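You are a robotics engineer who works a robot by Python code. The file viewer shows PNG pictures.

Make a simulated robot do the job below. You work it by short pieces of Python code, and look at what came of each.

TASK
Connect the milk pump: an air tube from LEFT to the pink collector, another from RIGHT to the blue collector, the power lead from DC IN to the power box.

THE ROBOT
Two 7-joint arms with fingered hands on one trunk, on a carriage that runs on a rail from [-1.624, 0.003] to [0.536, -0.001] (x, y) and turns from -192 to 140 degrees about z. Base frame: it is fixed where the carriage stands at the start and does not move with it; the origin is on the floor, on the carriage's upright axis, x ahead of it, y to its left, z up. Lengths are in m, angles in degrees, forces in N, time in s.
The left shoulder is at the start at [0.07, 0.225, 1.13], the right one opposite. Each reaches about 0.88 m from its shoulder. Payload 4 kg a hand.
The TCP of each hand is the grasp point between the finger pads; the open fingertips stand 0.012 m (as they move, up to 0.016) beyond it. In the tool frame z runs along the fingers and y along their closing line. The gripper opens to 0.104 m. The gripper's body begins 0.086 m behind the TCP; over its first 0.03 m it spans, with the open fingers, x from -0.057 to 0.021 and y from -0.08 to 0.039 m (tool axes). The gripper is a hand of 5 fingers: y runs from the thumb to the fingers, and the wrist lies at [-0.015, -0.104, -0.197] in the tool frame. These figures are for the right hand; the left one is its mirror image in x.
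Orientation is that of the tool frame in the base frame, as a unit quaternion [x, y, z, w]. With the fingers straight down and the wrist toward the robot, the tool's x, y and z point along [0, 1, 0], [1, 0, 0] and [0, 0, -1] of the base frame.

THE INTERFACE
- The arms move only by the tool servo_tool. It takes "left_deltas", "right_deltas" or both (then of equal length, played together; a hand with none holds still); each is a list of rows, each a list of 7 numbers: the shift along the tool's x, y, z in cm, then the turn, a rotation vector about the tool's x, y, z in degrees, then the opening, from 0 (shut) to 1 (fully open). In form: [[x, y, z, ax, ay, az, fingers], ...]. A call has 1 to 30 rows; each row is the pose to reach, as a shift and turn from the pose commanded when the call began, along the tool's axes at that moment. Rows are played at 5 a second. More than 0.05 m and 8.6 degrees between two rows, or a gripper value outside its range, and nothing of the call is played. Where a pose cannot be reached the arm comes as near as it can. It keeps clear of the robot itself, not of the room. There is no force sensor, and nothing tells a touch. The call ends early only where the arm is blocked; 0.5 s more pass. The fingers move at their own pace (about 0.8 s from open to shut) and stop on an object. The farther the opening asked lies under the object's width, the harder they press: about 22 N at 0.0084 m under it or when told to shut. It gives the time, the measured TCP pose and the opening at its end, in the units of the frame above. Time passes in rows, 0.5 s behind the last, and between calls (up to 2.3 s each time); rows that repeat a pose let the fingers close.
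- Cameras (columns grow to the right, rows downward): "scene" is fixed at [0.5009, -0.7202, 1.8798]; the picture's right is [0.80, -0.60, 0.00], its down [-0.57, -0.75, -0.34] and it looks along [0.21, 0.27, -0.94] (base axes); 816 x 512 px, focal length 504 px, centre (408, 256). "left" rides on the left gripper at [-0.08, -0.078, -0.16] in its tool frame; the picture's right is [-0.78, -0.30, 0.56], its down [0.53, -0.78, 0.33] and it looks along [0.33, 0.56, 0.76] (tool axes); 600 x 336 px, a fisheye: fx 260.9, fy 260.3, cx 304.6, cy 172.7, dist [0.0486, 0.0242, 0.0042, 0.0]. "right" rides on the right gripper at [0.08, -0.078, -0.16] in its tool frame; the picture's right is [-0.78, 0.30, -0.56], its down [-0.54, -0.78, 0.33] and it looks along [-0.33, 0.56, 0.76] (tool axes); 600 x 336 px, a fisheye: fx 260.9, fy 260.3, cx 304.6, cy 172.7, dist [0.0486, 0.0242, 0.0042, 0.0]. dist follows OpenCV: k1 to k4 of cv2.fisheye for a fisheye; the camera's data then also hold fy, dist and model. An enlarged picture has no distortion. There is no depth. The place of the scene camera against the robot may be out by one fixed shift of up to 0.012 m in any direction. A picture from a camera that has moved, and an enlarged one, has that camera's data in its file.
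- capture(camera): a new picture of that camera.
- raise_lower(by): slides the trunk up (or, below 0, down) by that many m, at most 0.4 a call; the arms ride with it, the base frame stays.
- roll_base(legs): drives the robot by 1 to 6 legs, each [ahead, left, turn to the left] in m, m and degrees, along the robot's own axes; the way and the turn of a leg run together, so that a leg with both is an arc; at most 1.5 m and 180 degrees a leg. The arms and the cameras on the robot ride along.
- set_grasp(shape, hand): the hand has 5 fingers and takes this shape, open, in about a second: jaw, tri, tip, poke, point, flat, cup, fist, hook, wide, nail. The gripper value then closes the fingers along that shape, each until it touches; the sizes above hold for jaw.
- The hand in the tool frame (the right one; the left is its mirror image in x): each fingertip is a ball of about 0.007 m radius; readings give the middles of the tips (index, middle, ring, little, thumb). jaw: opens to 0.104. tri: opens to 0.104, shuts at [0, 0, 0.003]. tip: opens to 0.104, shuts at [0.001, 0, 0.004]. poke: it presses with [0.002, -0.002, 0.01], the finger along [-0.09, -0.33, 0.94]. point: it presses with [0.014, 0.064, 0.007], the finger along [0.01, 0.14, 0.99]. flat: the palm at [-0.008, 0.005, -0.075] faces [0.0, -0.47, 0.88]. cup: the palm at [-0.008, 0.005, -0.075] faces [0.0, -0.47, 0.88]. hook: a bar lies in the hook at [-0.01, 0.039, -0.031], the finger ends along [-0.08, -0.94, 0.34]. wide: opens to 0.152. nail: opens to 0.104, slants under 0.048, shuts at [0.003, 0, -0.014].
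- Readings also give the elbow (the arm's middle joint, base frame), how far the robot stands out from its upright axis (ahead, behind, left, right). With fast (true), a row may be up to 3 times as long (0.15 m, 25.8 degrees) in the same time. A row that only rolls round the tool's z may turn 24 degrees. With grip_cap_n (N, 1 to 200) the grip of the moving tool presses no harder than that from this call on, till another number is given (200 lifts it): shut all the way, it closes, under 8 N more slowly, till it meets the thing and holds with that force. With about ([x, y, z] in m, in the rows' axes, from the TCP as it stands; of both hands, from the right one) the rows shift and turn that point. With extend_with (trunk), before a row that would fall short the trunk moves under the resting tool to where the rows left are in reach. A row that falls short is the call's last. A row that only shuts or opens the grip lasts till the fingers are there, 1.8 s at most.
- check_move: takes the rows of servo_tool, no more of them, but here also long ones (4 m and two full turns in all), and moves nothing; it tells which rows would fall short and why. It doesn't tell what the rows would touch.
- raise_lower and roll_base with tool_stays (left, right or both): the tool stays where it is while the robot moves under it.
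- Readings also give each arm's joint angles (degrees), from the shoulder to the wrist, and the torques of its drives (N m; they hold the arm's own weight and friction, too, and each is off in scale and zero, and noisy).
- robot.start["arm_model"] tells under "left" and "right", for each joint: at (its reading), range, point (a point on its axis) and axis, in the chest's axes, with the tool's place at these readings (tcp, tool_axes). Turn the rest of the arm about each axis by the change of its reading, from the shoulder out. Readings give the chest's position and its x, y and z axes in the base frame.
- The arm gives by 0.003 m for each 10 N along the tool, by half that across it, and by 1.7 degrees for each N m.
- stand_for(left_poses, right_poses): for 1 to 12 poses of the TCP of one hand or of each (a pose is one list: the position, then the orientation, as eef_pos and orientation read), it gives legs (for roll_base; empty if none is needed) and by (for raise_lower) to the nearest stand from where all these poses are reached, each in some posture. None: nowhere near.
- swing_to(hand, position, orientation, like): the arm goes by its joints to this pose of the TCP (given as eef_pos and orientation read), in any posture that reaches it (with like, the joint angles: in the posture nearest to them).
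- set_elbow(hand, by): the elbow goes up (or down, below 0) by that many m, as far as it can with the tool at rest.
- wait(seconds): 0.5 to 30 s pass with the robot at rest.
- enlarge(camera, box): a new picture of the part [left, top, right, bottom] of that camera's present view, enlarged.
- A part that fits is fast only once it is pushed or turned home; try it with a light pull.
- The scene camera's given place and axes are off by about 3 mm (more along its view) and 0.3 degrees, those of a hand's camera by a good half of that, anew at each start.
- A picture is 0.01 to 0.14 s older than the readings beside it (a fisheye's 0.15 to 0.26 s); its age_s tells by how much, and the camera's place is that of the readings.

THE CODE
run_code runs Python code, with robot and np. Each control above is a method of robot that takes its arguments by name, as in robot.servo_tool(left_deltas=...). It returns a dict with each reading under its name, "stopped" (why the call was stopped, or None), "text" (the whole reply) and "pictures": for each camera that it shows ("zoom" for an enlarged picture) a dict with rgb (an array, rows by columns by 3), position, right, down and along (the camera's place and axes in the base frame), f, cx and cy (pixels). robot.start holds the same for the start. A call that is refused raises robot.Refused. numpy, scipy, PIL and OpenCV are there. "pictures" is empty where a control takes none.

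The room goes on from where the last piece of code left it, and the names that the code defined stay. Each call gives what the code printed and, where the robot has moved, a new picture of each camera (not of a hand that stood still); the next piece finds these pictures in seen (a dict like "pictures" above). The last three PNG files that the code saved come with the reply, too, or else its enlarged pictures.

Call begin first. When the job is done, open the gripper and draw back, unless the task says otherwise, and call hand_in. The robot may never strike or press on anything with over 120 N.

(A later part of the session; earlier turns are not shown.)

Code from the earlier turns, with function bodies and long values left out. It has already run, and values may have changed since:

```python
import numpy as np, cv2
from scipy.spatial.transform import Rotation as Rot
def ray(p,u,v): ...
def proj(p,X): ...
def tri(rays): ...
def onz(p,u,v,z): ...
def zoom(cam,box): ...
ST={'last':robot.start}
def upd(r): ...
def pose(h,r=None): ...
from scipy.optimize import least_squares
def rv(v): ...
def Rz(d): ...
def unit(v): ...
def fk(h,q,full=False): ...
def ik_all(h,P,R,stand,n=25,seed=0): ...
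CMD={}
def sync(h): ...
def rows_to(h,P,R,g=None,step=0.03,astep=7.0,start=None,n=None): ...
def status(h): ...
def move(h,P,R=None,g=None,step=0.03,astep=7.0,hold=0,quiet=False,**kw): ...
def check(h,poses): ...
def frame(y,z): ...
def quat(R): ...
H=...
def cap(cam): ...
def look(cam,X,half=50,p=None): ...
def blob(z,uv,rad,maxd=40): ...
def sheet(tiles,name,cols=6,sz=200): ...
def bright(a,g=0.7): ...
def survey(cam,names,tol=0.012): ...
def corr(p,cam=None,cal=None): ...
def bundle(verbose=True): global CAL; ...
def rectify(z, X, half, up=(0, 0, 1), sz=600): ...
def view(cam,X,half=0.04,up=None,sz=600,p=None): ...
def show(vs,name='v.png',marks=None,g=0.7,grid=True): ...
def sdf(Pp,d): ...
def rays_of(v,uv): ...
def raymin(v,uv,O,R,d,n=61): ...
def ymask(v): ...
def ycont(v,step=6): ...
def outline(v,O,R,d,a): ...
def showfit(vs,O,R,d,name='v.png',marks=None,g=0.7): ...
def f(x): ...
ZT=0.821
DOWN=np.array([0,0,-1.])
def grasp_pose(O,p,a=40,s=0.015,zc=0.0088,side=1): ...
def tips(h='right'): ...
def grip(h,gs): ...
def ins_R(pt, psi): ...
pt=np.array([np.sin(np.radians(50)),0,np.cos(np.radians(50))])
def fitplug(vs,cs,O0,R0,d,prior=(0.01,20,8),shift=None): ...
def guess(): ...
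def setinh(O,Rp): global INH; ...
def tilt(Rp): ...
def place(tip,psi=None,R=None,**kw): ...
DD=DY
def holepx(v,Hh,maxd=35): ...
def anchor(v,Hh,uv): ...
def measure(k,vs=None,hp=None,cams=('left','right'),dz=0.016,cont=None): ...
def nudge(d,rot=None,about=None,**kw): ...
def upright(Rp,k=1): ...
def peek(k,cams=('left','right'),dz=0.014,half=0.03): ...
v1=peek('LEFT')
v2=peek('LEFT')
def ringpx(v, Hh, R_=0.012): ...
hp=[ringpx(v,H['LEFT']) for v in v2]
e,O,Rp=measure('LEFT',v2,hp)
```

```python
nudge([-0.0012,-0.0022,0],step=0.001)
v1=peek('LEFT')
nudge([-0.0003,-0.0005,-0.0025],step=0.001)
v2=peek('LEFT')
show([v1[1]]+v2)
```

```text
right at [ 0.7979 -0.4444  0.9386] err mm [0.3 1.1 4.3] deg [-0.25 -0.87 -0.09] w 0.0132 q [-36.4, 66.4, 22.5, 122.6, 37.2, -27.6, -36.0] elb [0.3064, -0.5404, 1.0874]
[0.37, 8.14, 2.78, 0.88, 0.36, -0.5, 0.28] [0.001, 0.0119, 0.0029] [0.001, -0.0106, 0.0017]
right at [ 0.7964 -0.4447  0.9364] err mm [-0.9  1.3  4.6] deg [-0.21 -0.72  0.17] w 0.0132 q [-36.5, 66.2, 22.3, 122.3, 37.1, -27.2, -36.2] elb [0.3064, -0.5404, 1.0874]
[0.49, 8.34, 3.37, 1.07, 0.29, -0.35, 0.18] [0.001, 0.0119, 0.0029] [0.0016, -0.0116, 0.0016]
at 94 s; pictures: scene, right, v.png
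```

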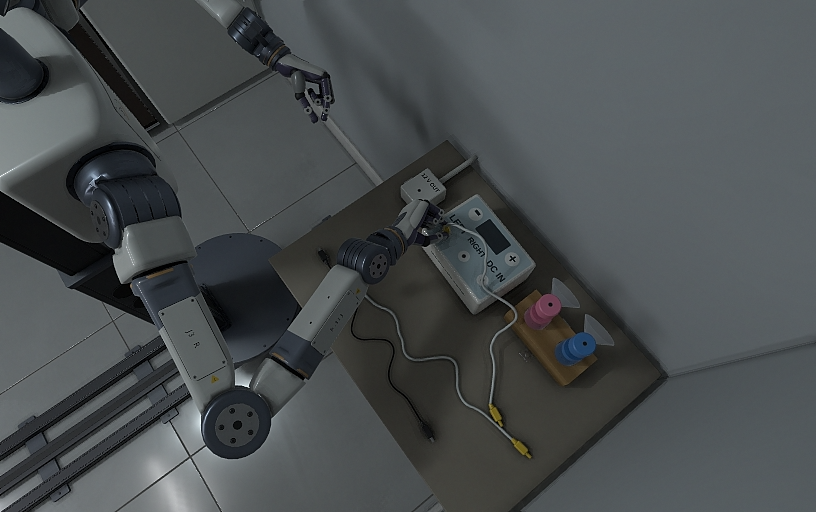

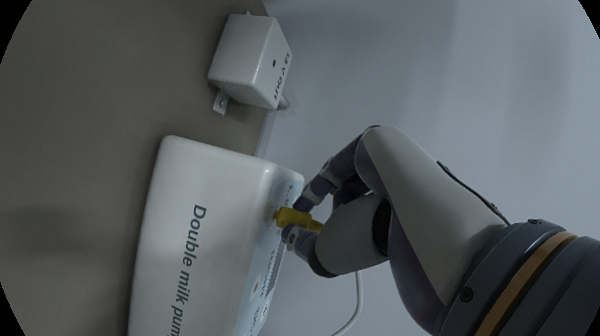

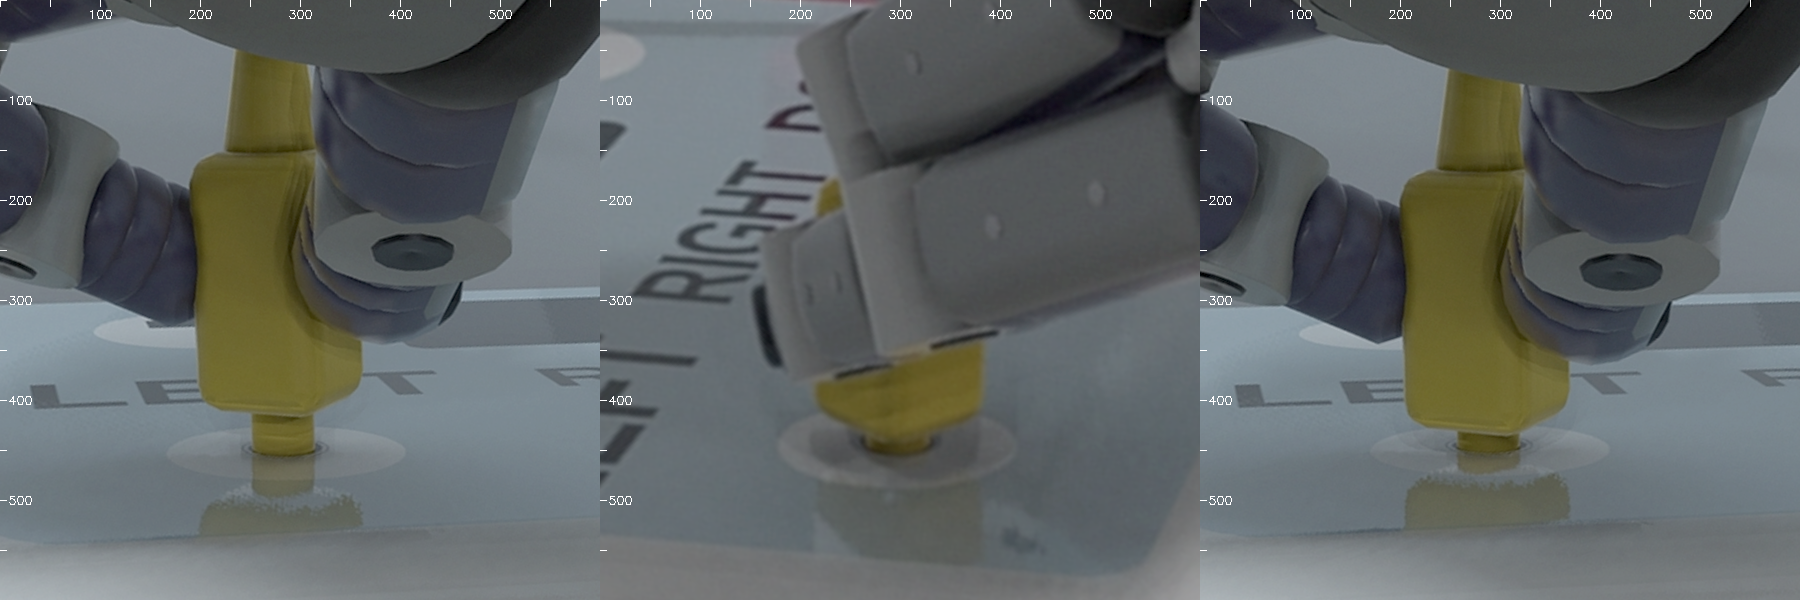

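```python
nudge([0,-0.0003,-0.004],step=0.001)
v1=peek('LEFT')
nudge([-0.0002,-0.0004,-0.0025],step=0.001)
v2=peek('LEFT')
show([v1[1]]+v2)
```

```text
right at [ 0.7978 -0.4453  0.9351] err mm [0.5 1.  7.3] deg [-0.48 -0.74  0.18] w 0.0131 q [-36.4, 66.5, 21.9, 122.0, 37.1, -27.0, -36.3] elb [0.3092, -0.5412, 1.0853]
[-0.92, 7.66, 2.31, 0.73, 0.43, -0.77, 0.3] [0.001, 0.0119, 0.0029] [0.0006, -0.01, 0.0007]
right at [ 0.7976 -0.4439  0.9332] err mm [0.5 2.8 7.9] deg [-0.36 -1.04  0.28] w 0.0132 q [-36.4, 66.2, 21.7, 121.8, 36.7, -26.5, -36.4] elb [0.308, -0.5413, 1.0859]
[-3.15, 6.89, 0.6, -0.04, 0.73, -1.57, 0.42] [0.001, 0.0119, 0.0029] [0.0006, -0.01, 0.0007]
at 97 s; pictures: scene, v.png
```

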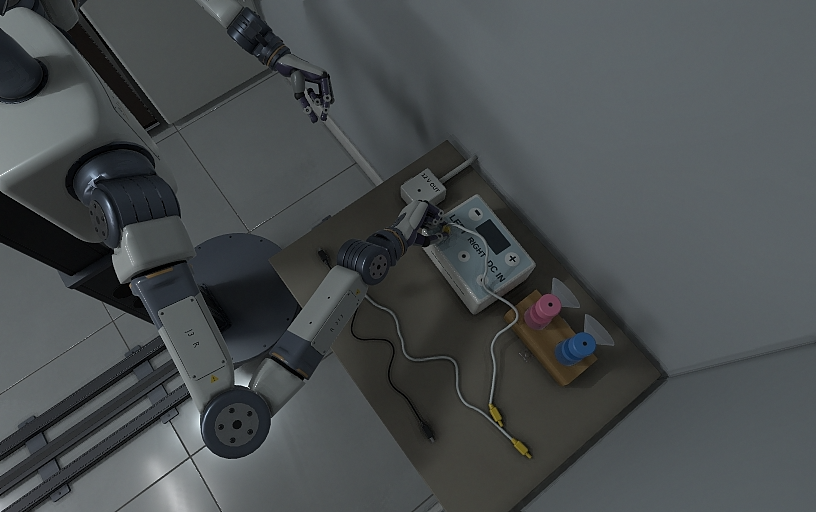

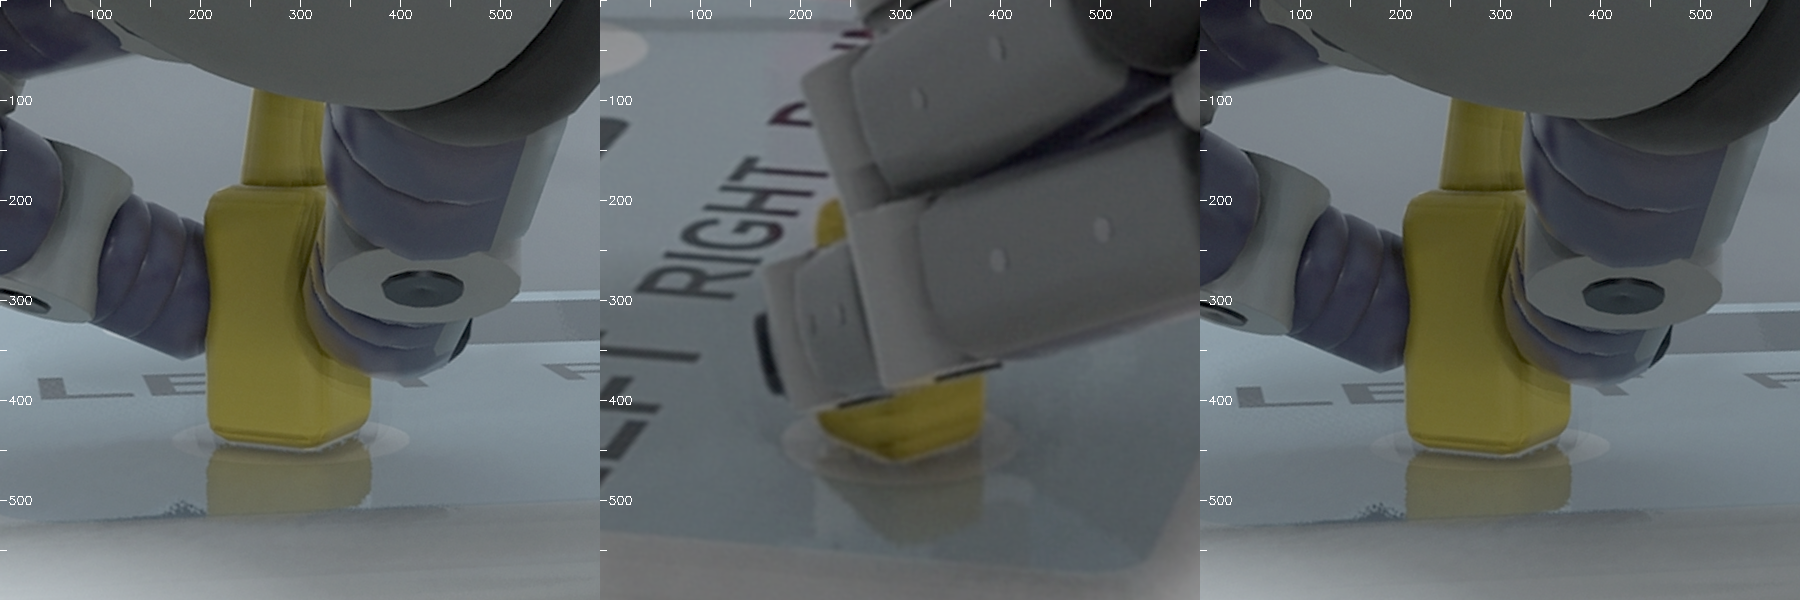

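```python
nudge([0.001,0.002,0.0075],step=0.002)
print(ST['last']['right_joint torques'])
nudge([0.0003,0.0005,0.003],step=0.001)
v1=peek('LEFT')
nudge([-0.0005,-0.001,-0.005],step=0.002,hold=1)
grip('right',[.08,.14,.2,.28,.36])
v2=peek('LEFT')
show([v1[1]]+v2)
```

```text
right at [ 0.7971 -0.4442  0.9338] err mm [-1.   0.5  1. ] deg [-0.37 -0.4   0.16] w 0.013 q [-36.2, 66.7, 21.9, 122.3, 37.1, -27.7, -35.9] elb [0.3113, -0.5399, 1.0893]
[1.95, 9.47, 3.89, 2.43, 0.3, 0.37, 0.24]
right at [ 0.7983 -0.4435  0.9353] err mm [-0.1  0.7 -0.5] deg [-0.21 -0.24 -0.07] w 0.0139 q [-36.3, 66.9, 22.1, 122.4, 37.4, -28.0, -35.8] elb [0.3098, -0.5403, 1.0889]
[4.24, 9.37, 6.41, 3.08, -0.14, 0.63, 0.09] [0.001, 0.0119, 0.0029] [0.002, -0.0115, 0.002]
right at [ 0.7993 -0.4451  0.9351] err mm [1.4 0.1 4.3] deg [-0.48 -0.42 -0.17] w 0.0133 q [-36.0, 66.5, 21.6, 122.2, 36.8, -27.6, -35.8] elb [0.3097, -0.5401, 1.0826]
w 0.0388 [0.0011, 0.0251, 0.0044] [0.0003, -0.0272, 0.0028] [0.7973, -0.4451, 0.9305]
[4.43, 9.41, 6.55, 3.56, -0.2, 0.92, 0.01] [0.0011, 0.0251, 0.0044] [0.0003, -0.0272, 0.0028]
at 103 s; pictures: scene, right, v.png
```

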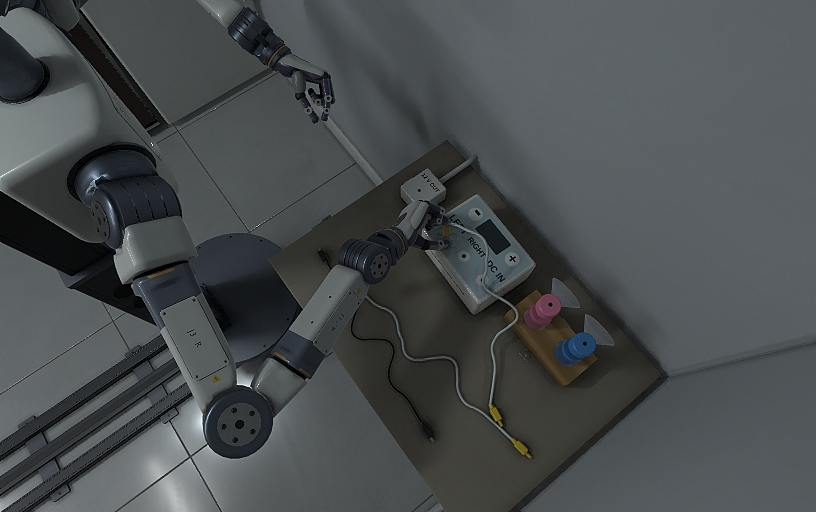

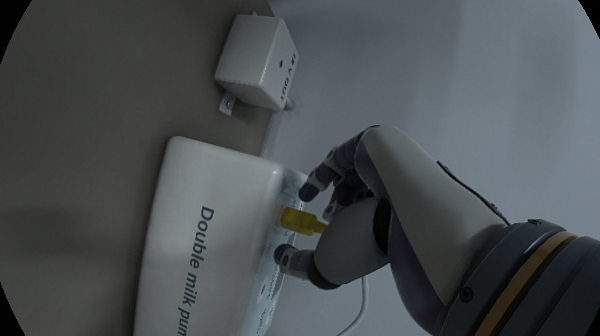

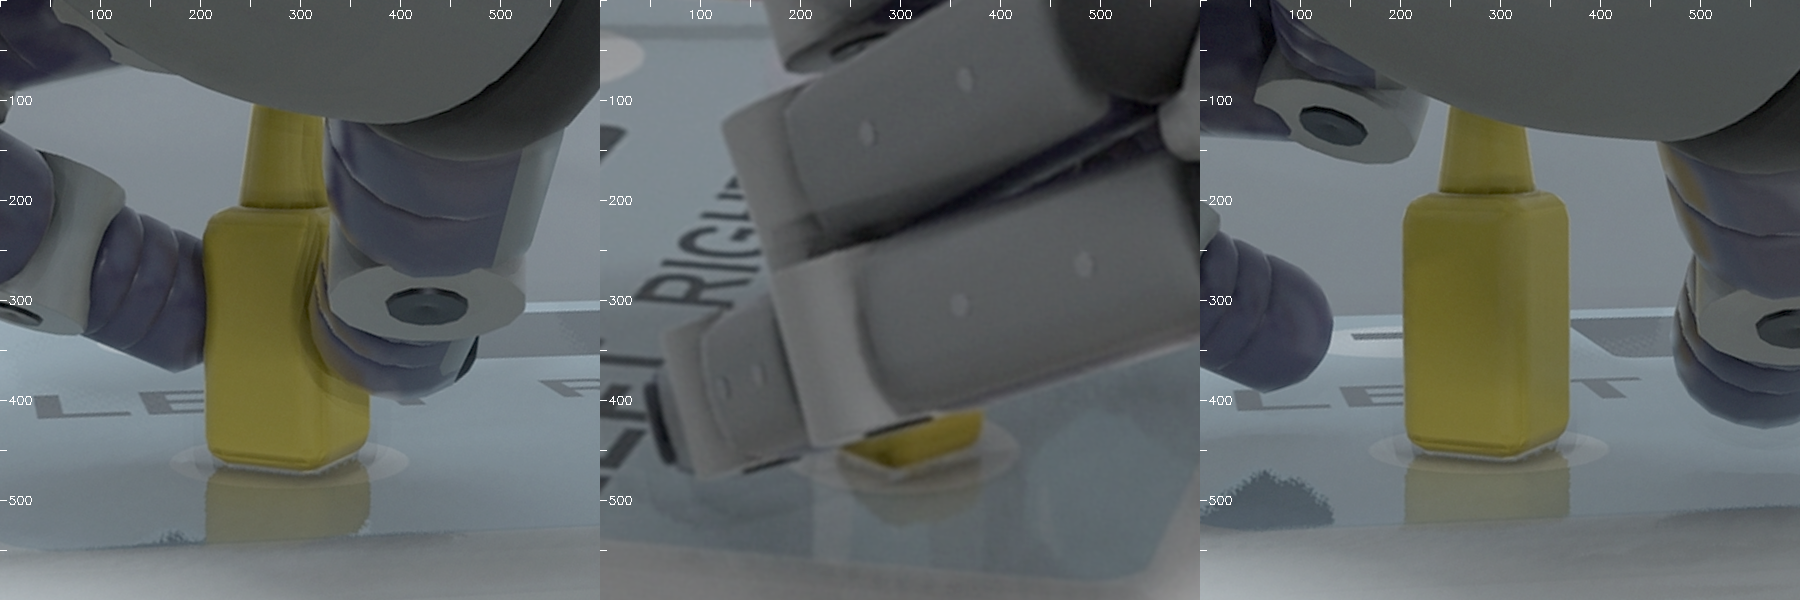

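```python
def retreat(d=0.06,up=0.03):
    P,R=CMD['right'];u=unit([R[0,2],R[1,2],0])
    move('right',P-u*0.02+[0,0,.006],step=0.007,quiet=True)
    move('right',P-u*d+[0,0,up],step=0.015,quiet=True)
retreat(0.07,0.04)
move('right',[0.66,-0.48,1.03],frame([1,0,0],[0.1,-.5,-.8]),hold=2)
show([view('left',[0.78,-0.55,0.92],0.2),view('right',[0.75,-0.62,0.88],0.2),view('scene',[0.75,-0.68,0.85],0.22)])
```

```text
right at [ 0.7053 -0.438   0.9973] err mm [ 45.3  42.  -32.7] deg [-12.82  -3.54  27.61] w 0.0389 q [-39.2, 51.5, 40.5, 143.7, 34.2, -60.0, -18.3] elb [0.2522, -0.5005, 1.0381]
at 107 s; pictures: scene, right, v.png
```

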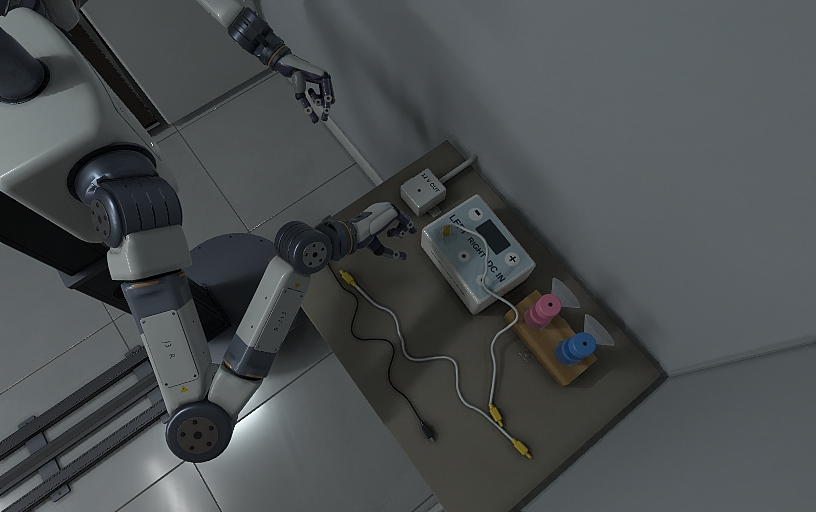

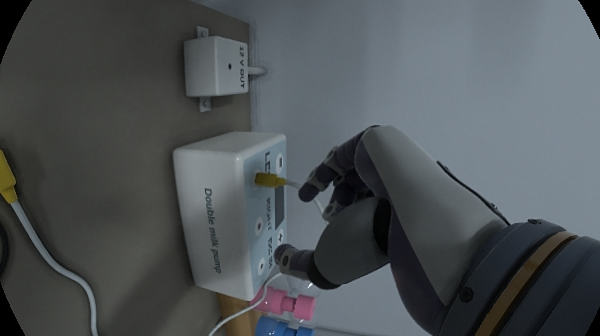

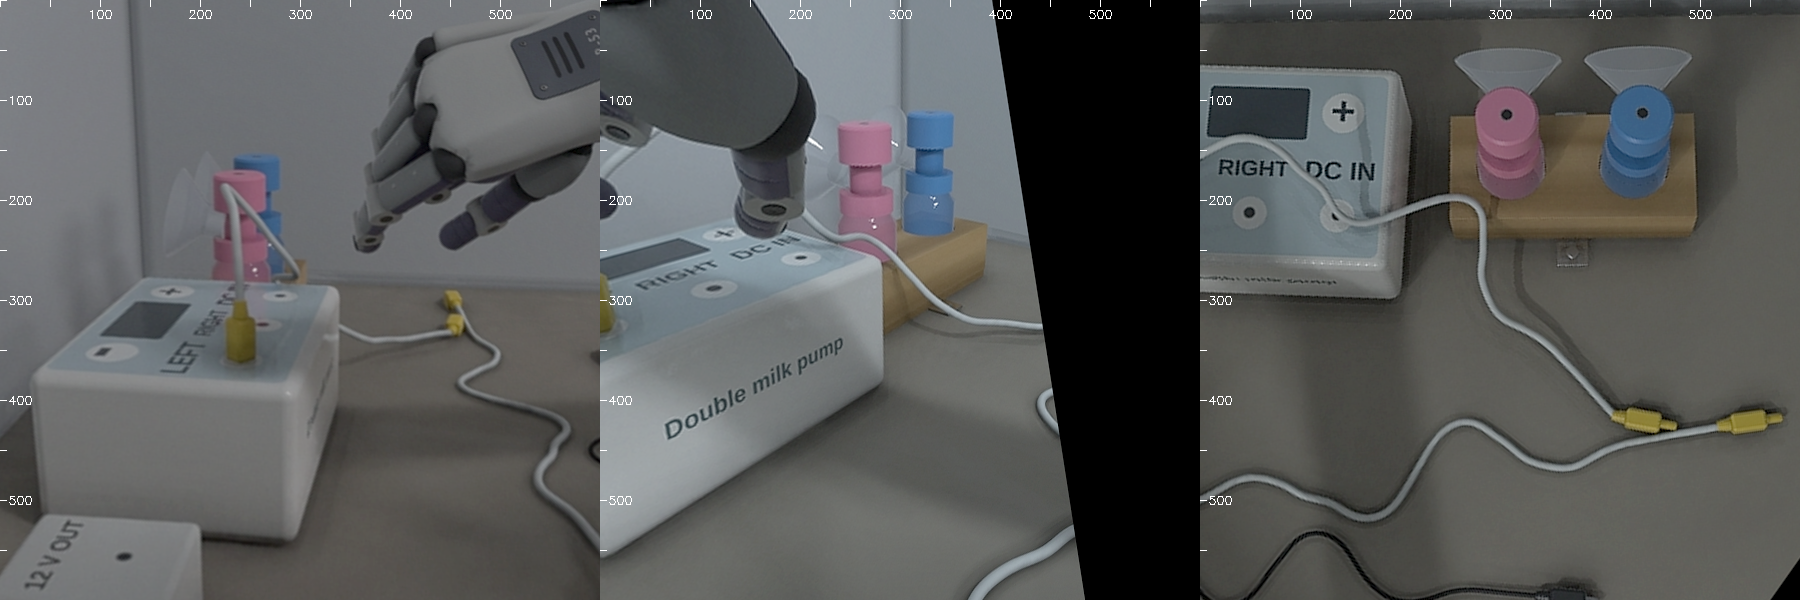

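```python
print(ST['last']['text'][:300])
sync('right')
_move=move
def move(h,P,R=None,tol=0.015,**kw):
    r=_move(h,P,R,**kw);Pm,Rm=pose(h)
    if np.linalg.norm(Pm-CMD[h][0])>tol or np.degrees(Rot.from_matrix(Rm@CMD[h][1].T).magnitude())>4:
        print(r['text'][:400]);sync(h);raise RuntimeError('fell short')
    return r
def az(a): return np.array([np.cos(np.radians(a)),np.sin(np.radians(a)),0])
v=view('scene',[0.665,-0.82,0.828],0.08);show([v])
stand=(0.3,0,1.2)
for nm,(P,R) in {'A':grasp_pose([.66,-.80,0],az(-98),45,side=-1),'C-90':grasp_pose([.60,-.80,0],az(-90)),'C-45':grasp_pose([.68,-.78,0],az(-45)),'C0':grasp_pose([.70,-.75,0],az(0)),
   'pink55':(H['pink']+[0,0,.02],ins_R(pt,55)),'pink80':(H['pink']+[0,0,.02],ins_R(pt,80)),'blue55':(H['blue']+[0,0,.02],ins_R(pt,55))}.items():
    o=ik_all('right',P,R,stand,14);print(nm,'wrist',(P+R@[-.015,-.104,-.197]).round(3),len(o))
    for x in sorted(o,key=lambda x:-x[1][2])[:3]: print('   ',x[0].round(),x[1].round(2))
```

```text
clock: 106.6
left_eef_pos: [0.7406, -0.0803, 0.9588]
left_orientation: [0.731, 0.464, -0.422, 0.268]
left_width: 0.005
left_shape: tip
left_fingertips: [[-0.0018, 0.0089, 0.0043], [0.009, -0.0041, -0.0468], [0.0244, -0.0075, -0.0562], [0.0358, -0.007, -0.0619], [0.0, -0.011, 0.0025]]
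left_joint angl
A wrist [ 0.577 -0.641  0.983] 11
    [103.  41. 140.  85. -21. -44. 164.] [ 0.62 -0.46  1.24]
    [158.  80. 144.  85.  -5. -30.  84.] [ 0.4  -0.56  1.24]
    [  1.  97. -53.  85.  -2. -30.  74.] [ 0.38 -0.56  1.22]
C-90 wrist [ 0.704 -0.644  0.973] 9
    [  63.   77. -100.   64.   60.  -90. -169.] [ 0.46 -0.55  1.15]
    [ 77.  20. 119.  64.  29.  45. -34.] [ 0.67 -0.36  1.12]
    [  15.   69.  -27.   64. -146.  102.   -0.] [ 0.42 -0.54  1.08]
C-45 wrist [ 0.643 -0.596  0.973] 10
    [ -58.  106.    1.   85.   44.  -58. -168.] [ 0.46 -0.55  1.23]
    [ -58.  104.    3.   85.   43.  -59. -169.] [ 0.45 -0.55  1.23]
    [ 93.  24. 136.  85.  40. -11. -91.] [ 0.68 -0.37  1.2 ]
C0 wrist [ 0.544 -0.646  0.973] 10
    [-38. 107. -35.  86. 160.  30.  44.] [ 0.44 -0.55  1.26]
    [ -22.  102.  -43.   86.  -15.  -28. -150.] [ 0.41 -0.56  1.25]
    [  -3.   99.  -56.   86.  -11.  -27. -160.] [ 0.38 -0.56  1.24]
pink55 wrist [ 0.669 -0.694  1.14 ] 12
    [-43. 131. -36.  72.  77.  52.  -6.] [ 0.53 -0.49  1.34]
    [ -26.  113.  -21.   72. -144.  -34. -169.] [ 0.44 -0.54  1.31]
    [ -20.  108.  -18.   72. -161.  -31. -159.] [ 0.42 -0.55  1.28]
pink80 wrist [ 0.687 -0.767  1.14 ] 12
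    [112.  51. 143.  42.  78.  86.  -1.] [ 0.57 -0.5   1.26]
    [-58. 113.   2.  42.  30.  72.   9.] [ 0.49 -0.54  1.25]
    [-63. 106.  25.  42.   9.  70.  17.] [ 0.47 -0.55  1.23]
blue55 wrist [ 0.668 -0.783  1.14 ] 8
    [ -60.  115.  -10.   39. -132.  -57. -164.] [ 0.5  -0.53  1.26]
    [-59. 113.  -4.  39.  41.  55.  18.] [ 0.49 -0.54  1.25]
    [ -61.  107.   15.   39. -160.  -52. -155.] [ 0.47 -0.55  1.24]
at 107 s; pictures: v.png
```

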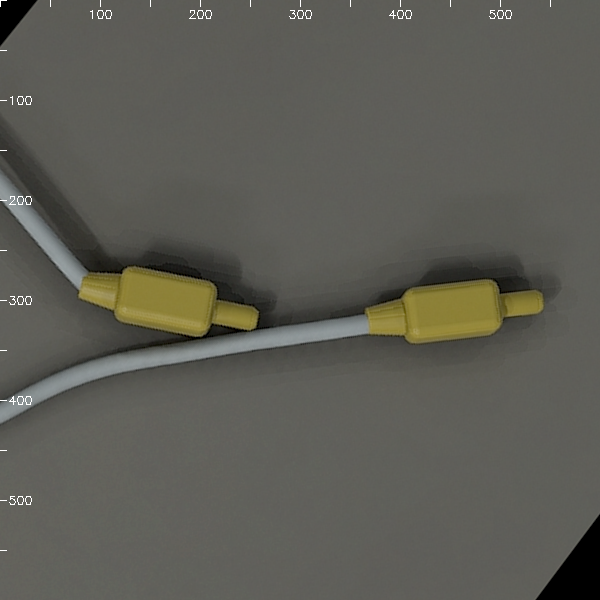

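```python
def fitflat(v,tip_uv,back_uv,d=None,cont=None,zc=None):
    d=DD if d is None else d;zc=zc or ZT+d[4]/2
    A=onz(v,*tip_uv,zc);B=onz(v,*back_uv,zc);p=unit(A-B);O0=(A+B)/2+p*((d[0]+d[2]+d[6])/2-d[0]);a0=np.arctan2(p[1],p[0])
    def mk(x):
        p=az(np.degrees(a0+x[2]*30));return O0+[x[0],x[1],0],frame(np.cross(DOWN,p),p)
    c=(cont or ycont)(v,3)
    if len(c): c=c[abs(raymin(v,c,*mk([0,0,0]),d))<0.002]
    x=np.zeros(3)
    if len(c)>10: x=least_squares(lambda x:raymin(v,c,*mk(x),d)/1.5e-4,x,x_scale=1e-3,loss='cauchy').x
    O,R=mk(x);print('O',O,'az',np.degrees(np.arctan2(R[1,2],R[0,2])).round(1));return O,R
O2,R2=fitflat(v,(543,300),(368,320))
O1,R1=fitflat(v,(258,319),(81,287))
Pg,Rg=grasp_pose(O2,R2[:,2],43,zc=0.0075,side=-1);print(Pg,Rg)
check('right',[([0.69,-0.60,1.02],CMD['right'][1]),([0.67,-0.75,0.98],Rg),(Pg+[0,0,.05],Rg),(Pg,Rg)])
move('right',[0.69,-0.60,1.02],g=0.28)
move('right',[0.665,-0.76,0.98],Rg)
move('right',Pg+[0,0,.06],Rg,hold=1)
```

```text
O [ 0.6644 -0.8731  0.8278] az -82.5
O [ 0.6618 -0.7962  0.8278] az -99.3
[ 0.6622 -0.8562  0.8314] [[-0.0949  0.9916  0.0885]
 [ 0.7252  0.1297 -0.6762]
 [-0.682   0.     -0.7314]]
every row is in reach
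right fingertips at the last pose, as now bent (base frame): [[0.69, -0.857, 0.829], [0.656, -0.832, 0.872], [0.654, -0.84, 0.89], [0.653, -0.843, 0.902], [0.637, -0.864, 0.83]]
right at [ 0.6892 -0.602   1.0198] err mm [-0.8 -2.  -0.2] deg [-0.12 -0.02  0.25] w 0.0272 q [-46.1, 49.4, 63.8, 120.3, 68.5, -51.9, -53.6] elb [0.2242, -0.4965, 1.0478]
right at [ 0.6662 -0.7608  0.9801] err mm [ 1.2 -0.8  0.1] deg [-0.16 -0.1   0.08] w 0.0272 q [-41.2, 56.3, 58.7, 97.3, 53.0, -51.1, -41.3] elb [0.2637, -0.5176, 1.0625]
right at [ 0.6647 -0.8592  0.8927] err mm [ 2.5 -3.   1.3] deg [-0.35 -0.02  0.3 ] w 0.0272 q [-31.5, 62.6, 41.7, 66.8, 72.6, -32.8, -65.5] elb [0.3062, -0.533, 1.0732]
at 111 s; pictures: scene, right
```

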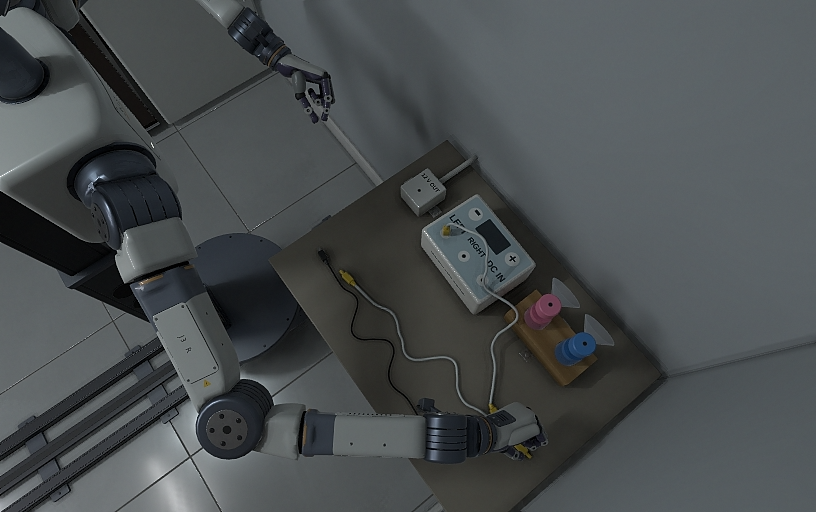

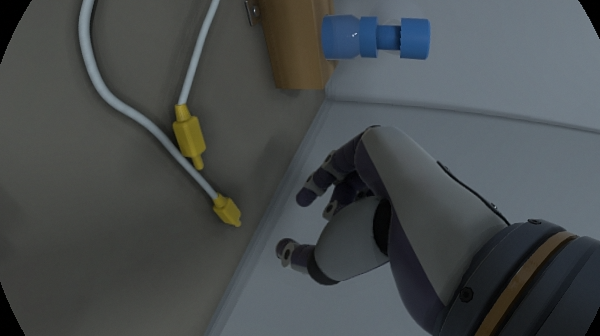

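```python
def descend(Pg,Rg,h='right',dz=0.0):
    move(h,Pg+[0,0,.015],Rg,step=0.012,hold=2,quiet=True)
    e=pose(h)[0]-CMD[h][0]
    move(h,Pg+[0,0,.004]-0.6*e*[1,1,0],Rg,step=0.004,hold=2,quiet=True)
    e=pose(h)[0]-CMD[h][0]
    move(h,Pg+[0,0,dz]-0.6*e*[1,1,0],Rg,step=0.002,hold=2)
    print('off',((pose(h)[0]-Pg)*1000).round(1))
descend(Pg,Rg,dz=0.001)
X=Pg
show([view('right',X,0.04),view('scene',X,0.04),view('left',X,0.06)],marks=tips())
```

```text
right at [ 0.6636 -0.8579  0.832 ] err mm [ 2.5 -2.1 -0.4] deg [-0.35 -0.02  0.3 ] w 0.0272 q [-24.7, 60.5, 31.5, 60.4, 77.3, -26.3, -72.5] elb [0.3182, -0.5249, 1.0495]
off [ 1.4 -1.7  0.6]
at 115 s; pictures: scene, right, v.png
```

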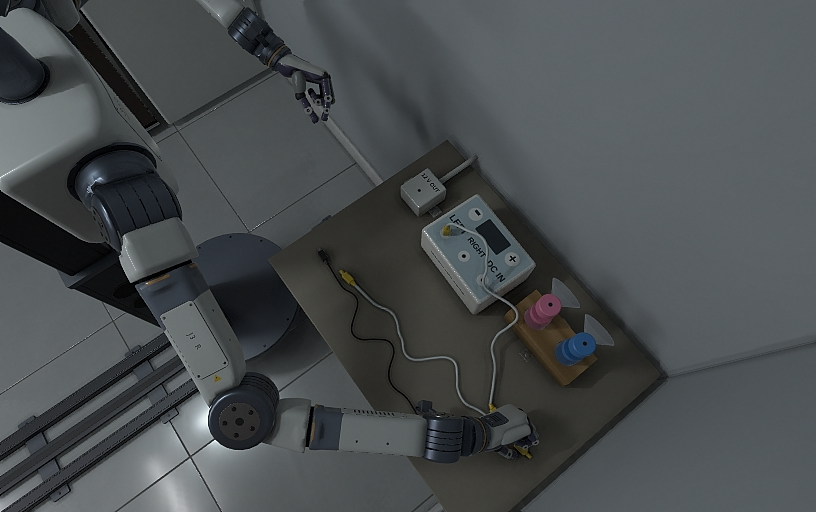

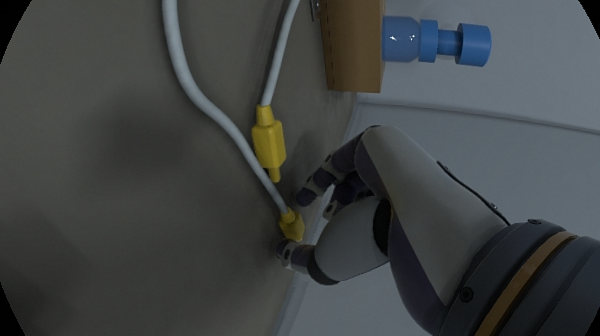

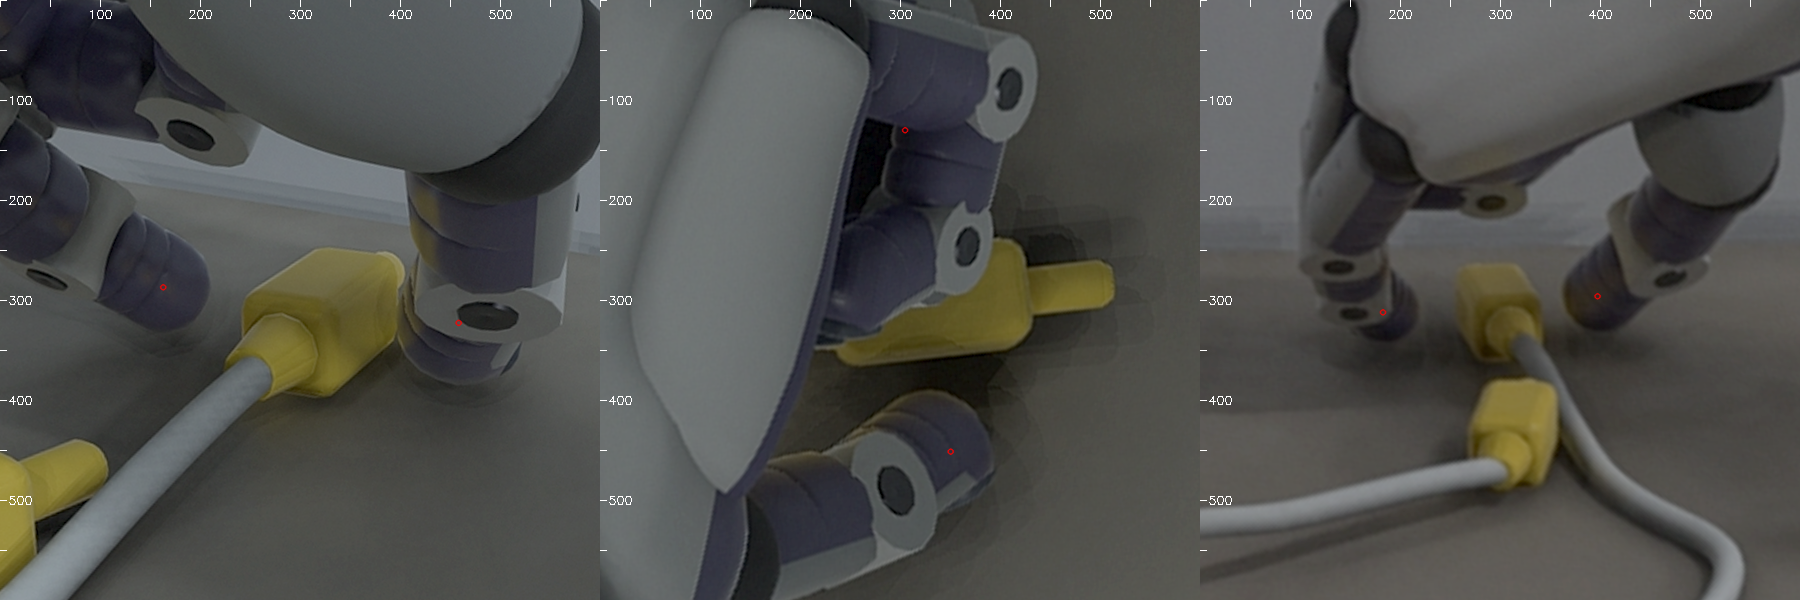

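```python
move('right',CMD['right'][0]+[-0.001,0,-0.0015],step=0.002,quiet=True)
grip('right',[.2,.15,.11,.06,0,0])
P0=CMD['right'][0].copy()
va=view('right',pose('right')[0],0.04)
move('right',P0+[-0.004,0,0.006],step=0.003,quiet=True)
move('right',P0+[-0.05,0.015,0.006],step=0.006,quiet=True)
move('right',P0+[-0.05,0.015,0.001],step=0.003,hold=1)
grip('right',[.1,.17,.24,.3])
move('right',CMD['right'][0]+[0,0,0.03],step=0.008,quiet=True)
move('right',CMD['right'][0]+[-0.06,0.0,0.06],step=0.02,hold=1)
vb=view('scene',[0.65,-0.81,0.828],0.08)
show([va,vb])
```

```text
w 0.0147 [0.0006, 0.0105, 0.0033] [0.0002, -0.0118, 0.001] [0.6622, -0.8567, 0.8329]
right at [ 0.6123 -0.843   0.8331] err mm [ 2.2 -2.2  1.2] deg [-0.23 -0.18  0.1 ] w 0.0142 q [-37.3, 54.4, 43.8, 69.9, 75.9, -27.5, -72.4] elb [0.2683, -0.5095, 1.0411]
w 0.0306 [0.0004, 0.023, 0.0047] [-0.001, -0.0225, 0.003] [0.6123, -0.8431, 0.8332]
right at [ 0.5512 -0.8423  0.921 ] err mm [ 1.1 -1.5 -0.9] deg [-0.23 -0.18  0.1 ] w 0.0306 q [-48.8, 49.1, 66.2, 81.4, 75.9, -41.5, -72.9] elb [0.2149, -0.4964, 1.0581]
at 126 s; pictures: scene, right, v.png
```

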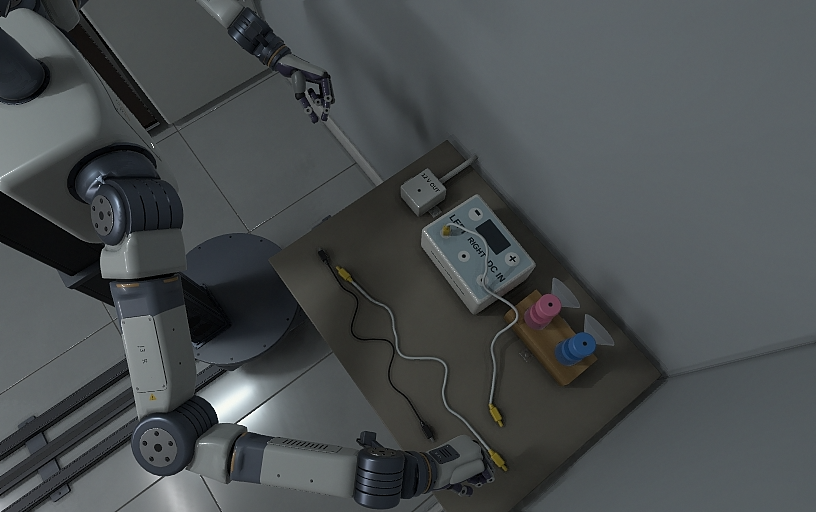

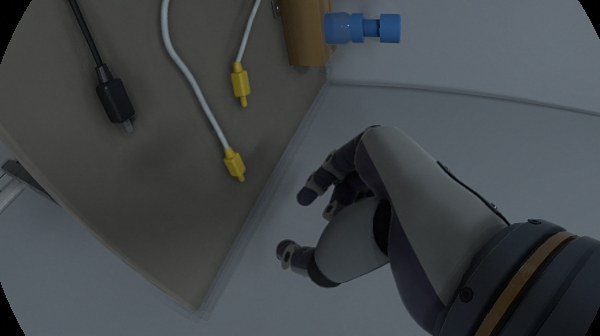

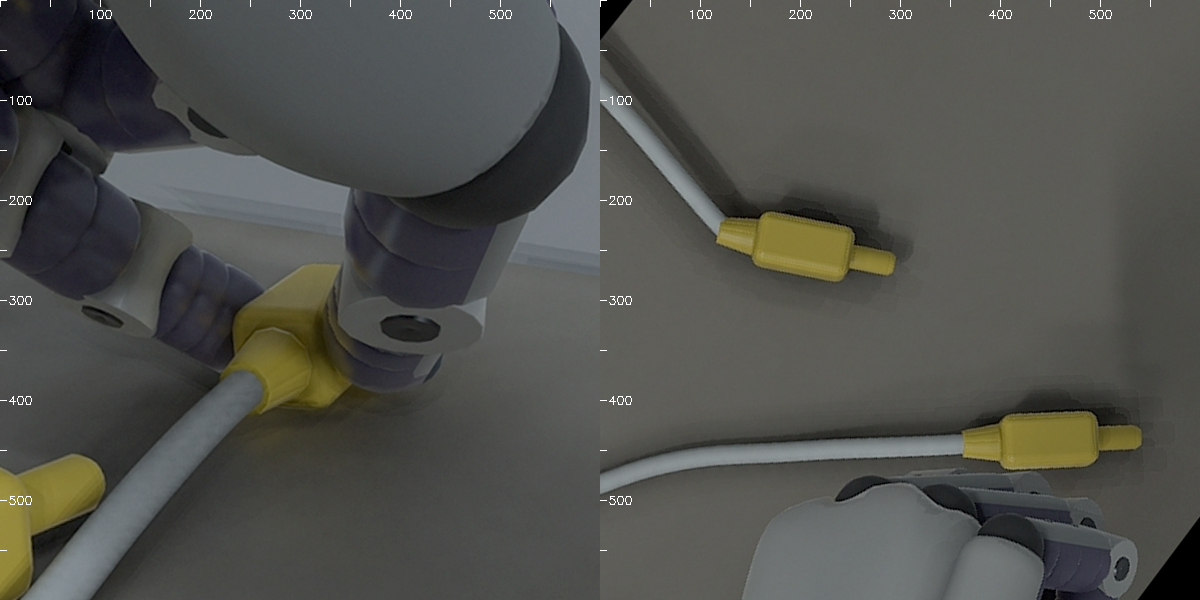

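```python
O1,R1=fitflat(vb,(295,264),(119,229))
Pg,Rg=grasp_pose(O1,R1[:,2],43,s=0.016,zc=0.0075,side=-1)
move('right',Pg+[0,0,.07],Rg,g=0.28,hold=1)
descend(Pg,Rg,dz=0.0005)
X=Pg
show([view('right',X,0.04),view('scene',X,0.04),view('left',X,0.06)],marks=tips())
```

```text
O [ 0.6619 -0.7962  0.8278] az -100.8
right at [ 0.6662 -0.7798  0.9014] err mm [ 1.  -1.3 -0. ] deg [-0.24  0.12  0.18] w 0.0288 q [-27.1, 53.7, 40.4, 91.5, 25.6, -52.4, -16.5] elb [0.2997, -0.5082, 1.0225]
right at [ 0.6663 -0.7804  0.8325] err mm [ 1.7 -3.4  0.6] deg [-0.24  0.12  0.18] w 0.0288 q [-23.1, 49.3, 33.1, 85.3, 19.5, -44.4, -14.8] elb [0.3011, -0.4897, 0.9942]
off [ 1.1 -1.9  1.1]
at 131 s; pictures: scene, right, v.png
```

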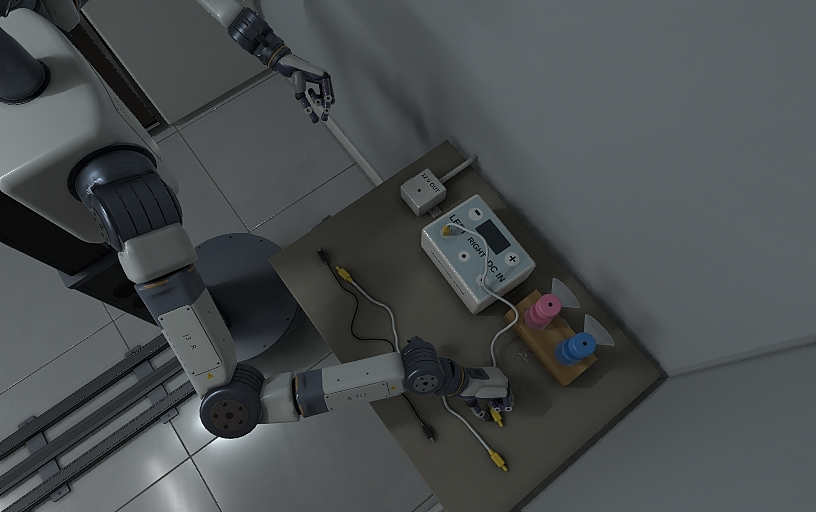

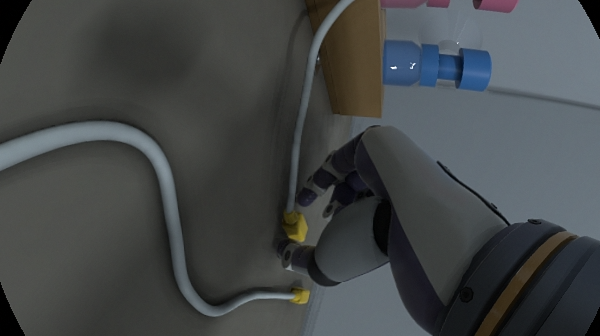

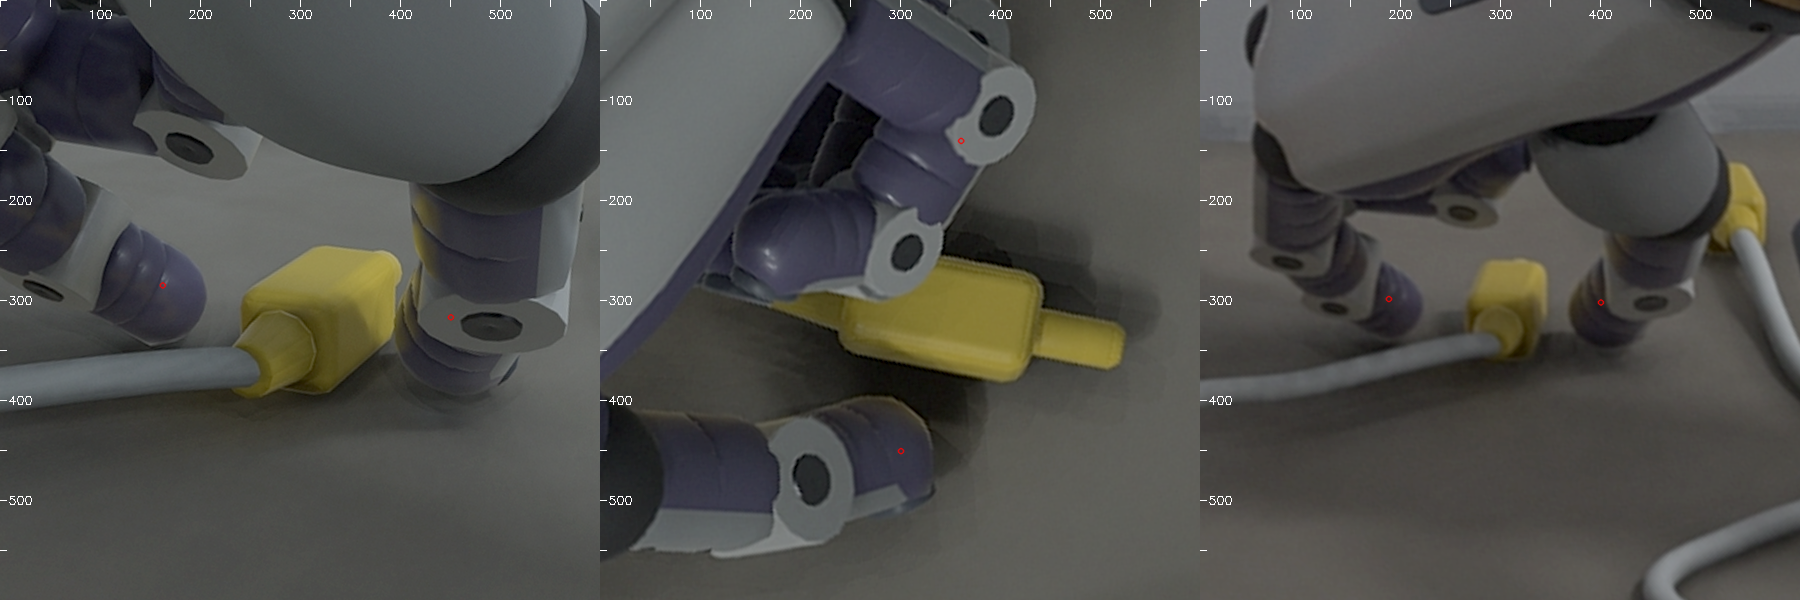

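```python
move('right',CMD['right'][0]+[-0.0003,-0.001,-0.002],step=0.002,quiet=True)
grip('right',[.2,.15,.11,.06,0,0])
P0=CMD['right'][0].copy()
move('right',P0+[0,0,0.03],step=0.006,hold=1)
va=[view(c,pose('right')[0],0.04) for c in ('right','scene')]
ptA=np.array([-np.sin(np.radians(47)),0,np.cos(np.radians(47))])
Ri=ins_R(ptA,-90);print(Ri)
check('right',[([0.69,-0.77,0.96],Rg),([0.76,-0.74,1.06],Ri),(H['pink']+[0,0,.05],Ri),(H['pink']+[0,0,.01],Ri)])
move('right',[0.69,-0.77,0.96],step=0.02)
move('right',[0.76,-0.75,1.08],Ri,step=0.02,astep=5,hold=2)
show(va,'a.png')
X=pose('right')[0]
vs=[view('left',X,0.04),view('right',X,0.04),view('scene',X,0.04)]
show(vs,marks=tips())
```

```text
w 0.0188 [0.0013, 0.0112, 0.0026] [-0.0008, -0.0132, 0.0015] [0.6649, -0.7791, 0.8304]
right at [ 0.6661 -0.7801  0.8598] err mm [ 1.8 -2.1 -0.1] deg [-0.18  0.04  0.21] w 0.0188 q [-25.0, 51.1, 36.2, 88.2, 22.2, -47.7, -15.6] elb [0.2988, -0.4981, 1.0082]
[[ 0.682   0.      0.7314]
 [ 0.     -1.      0.    ]
 [ 0.7314  0.     -0.682 ]]
every row is in reach
right fingertips at the last pose, as now bent (base frame): [[0.847, -0.701, 0.991], [0.796, -0.688, 1.026], [0.779, -0.686, 1.018], [0.768, -0.684, 1.013], [0.846, -0.677, 0.99]]
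right at [ 0.6936 -0.7716  0.9612] err mm [ 3.6 -1.6  1.2] deg [-0.24  0.12  0.18] w 0.0188 q [-23.6, 59.1, 41.1, 94.0, 28.4, -60.6, -16.3] elb [0.3185, -0.5206, 1.0438]
right at [ 0.7606 -0.7511  1.0811] err mm [ 0.6 -1.1  1.1] deg [-0.3   0.12  0.12] w 0.0115 q [17.4, 44.3, 48.4, 93.2, 19.5, -80.2, 59.7] elb [0.4537, -0.4751, 0.9828]
at 142 s; pictures: scene, right, a.png, v.png
```

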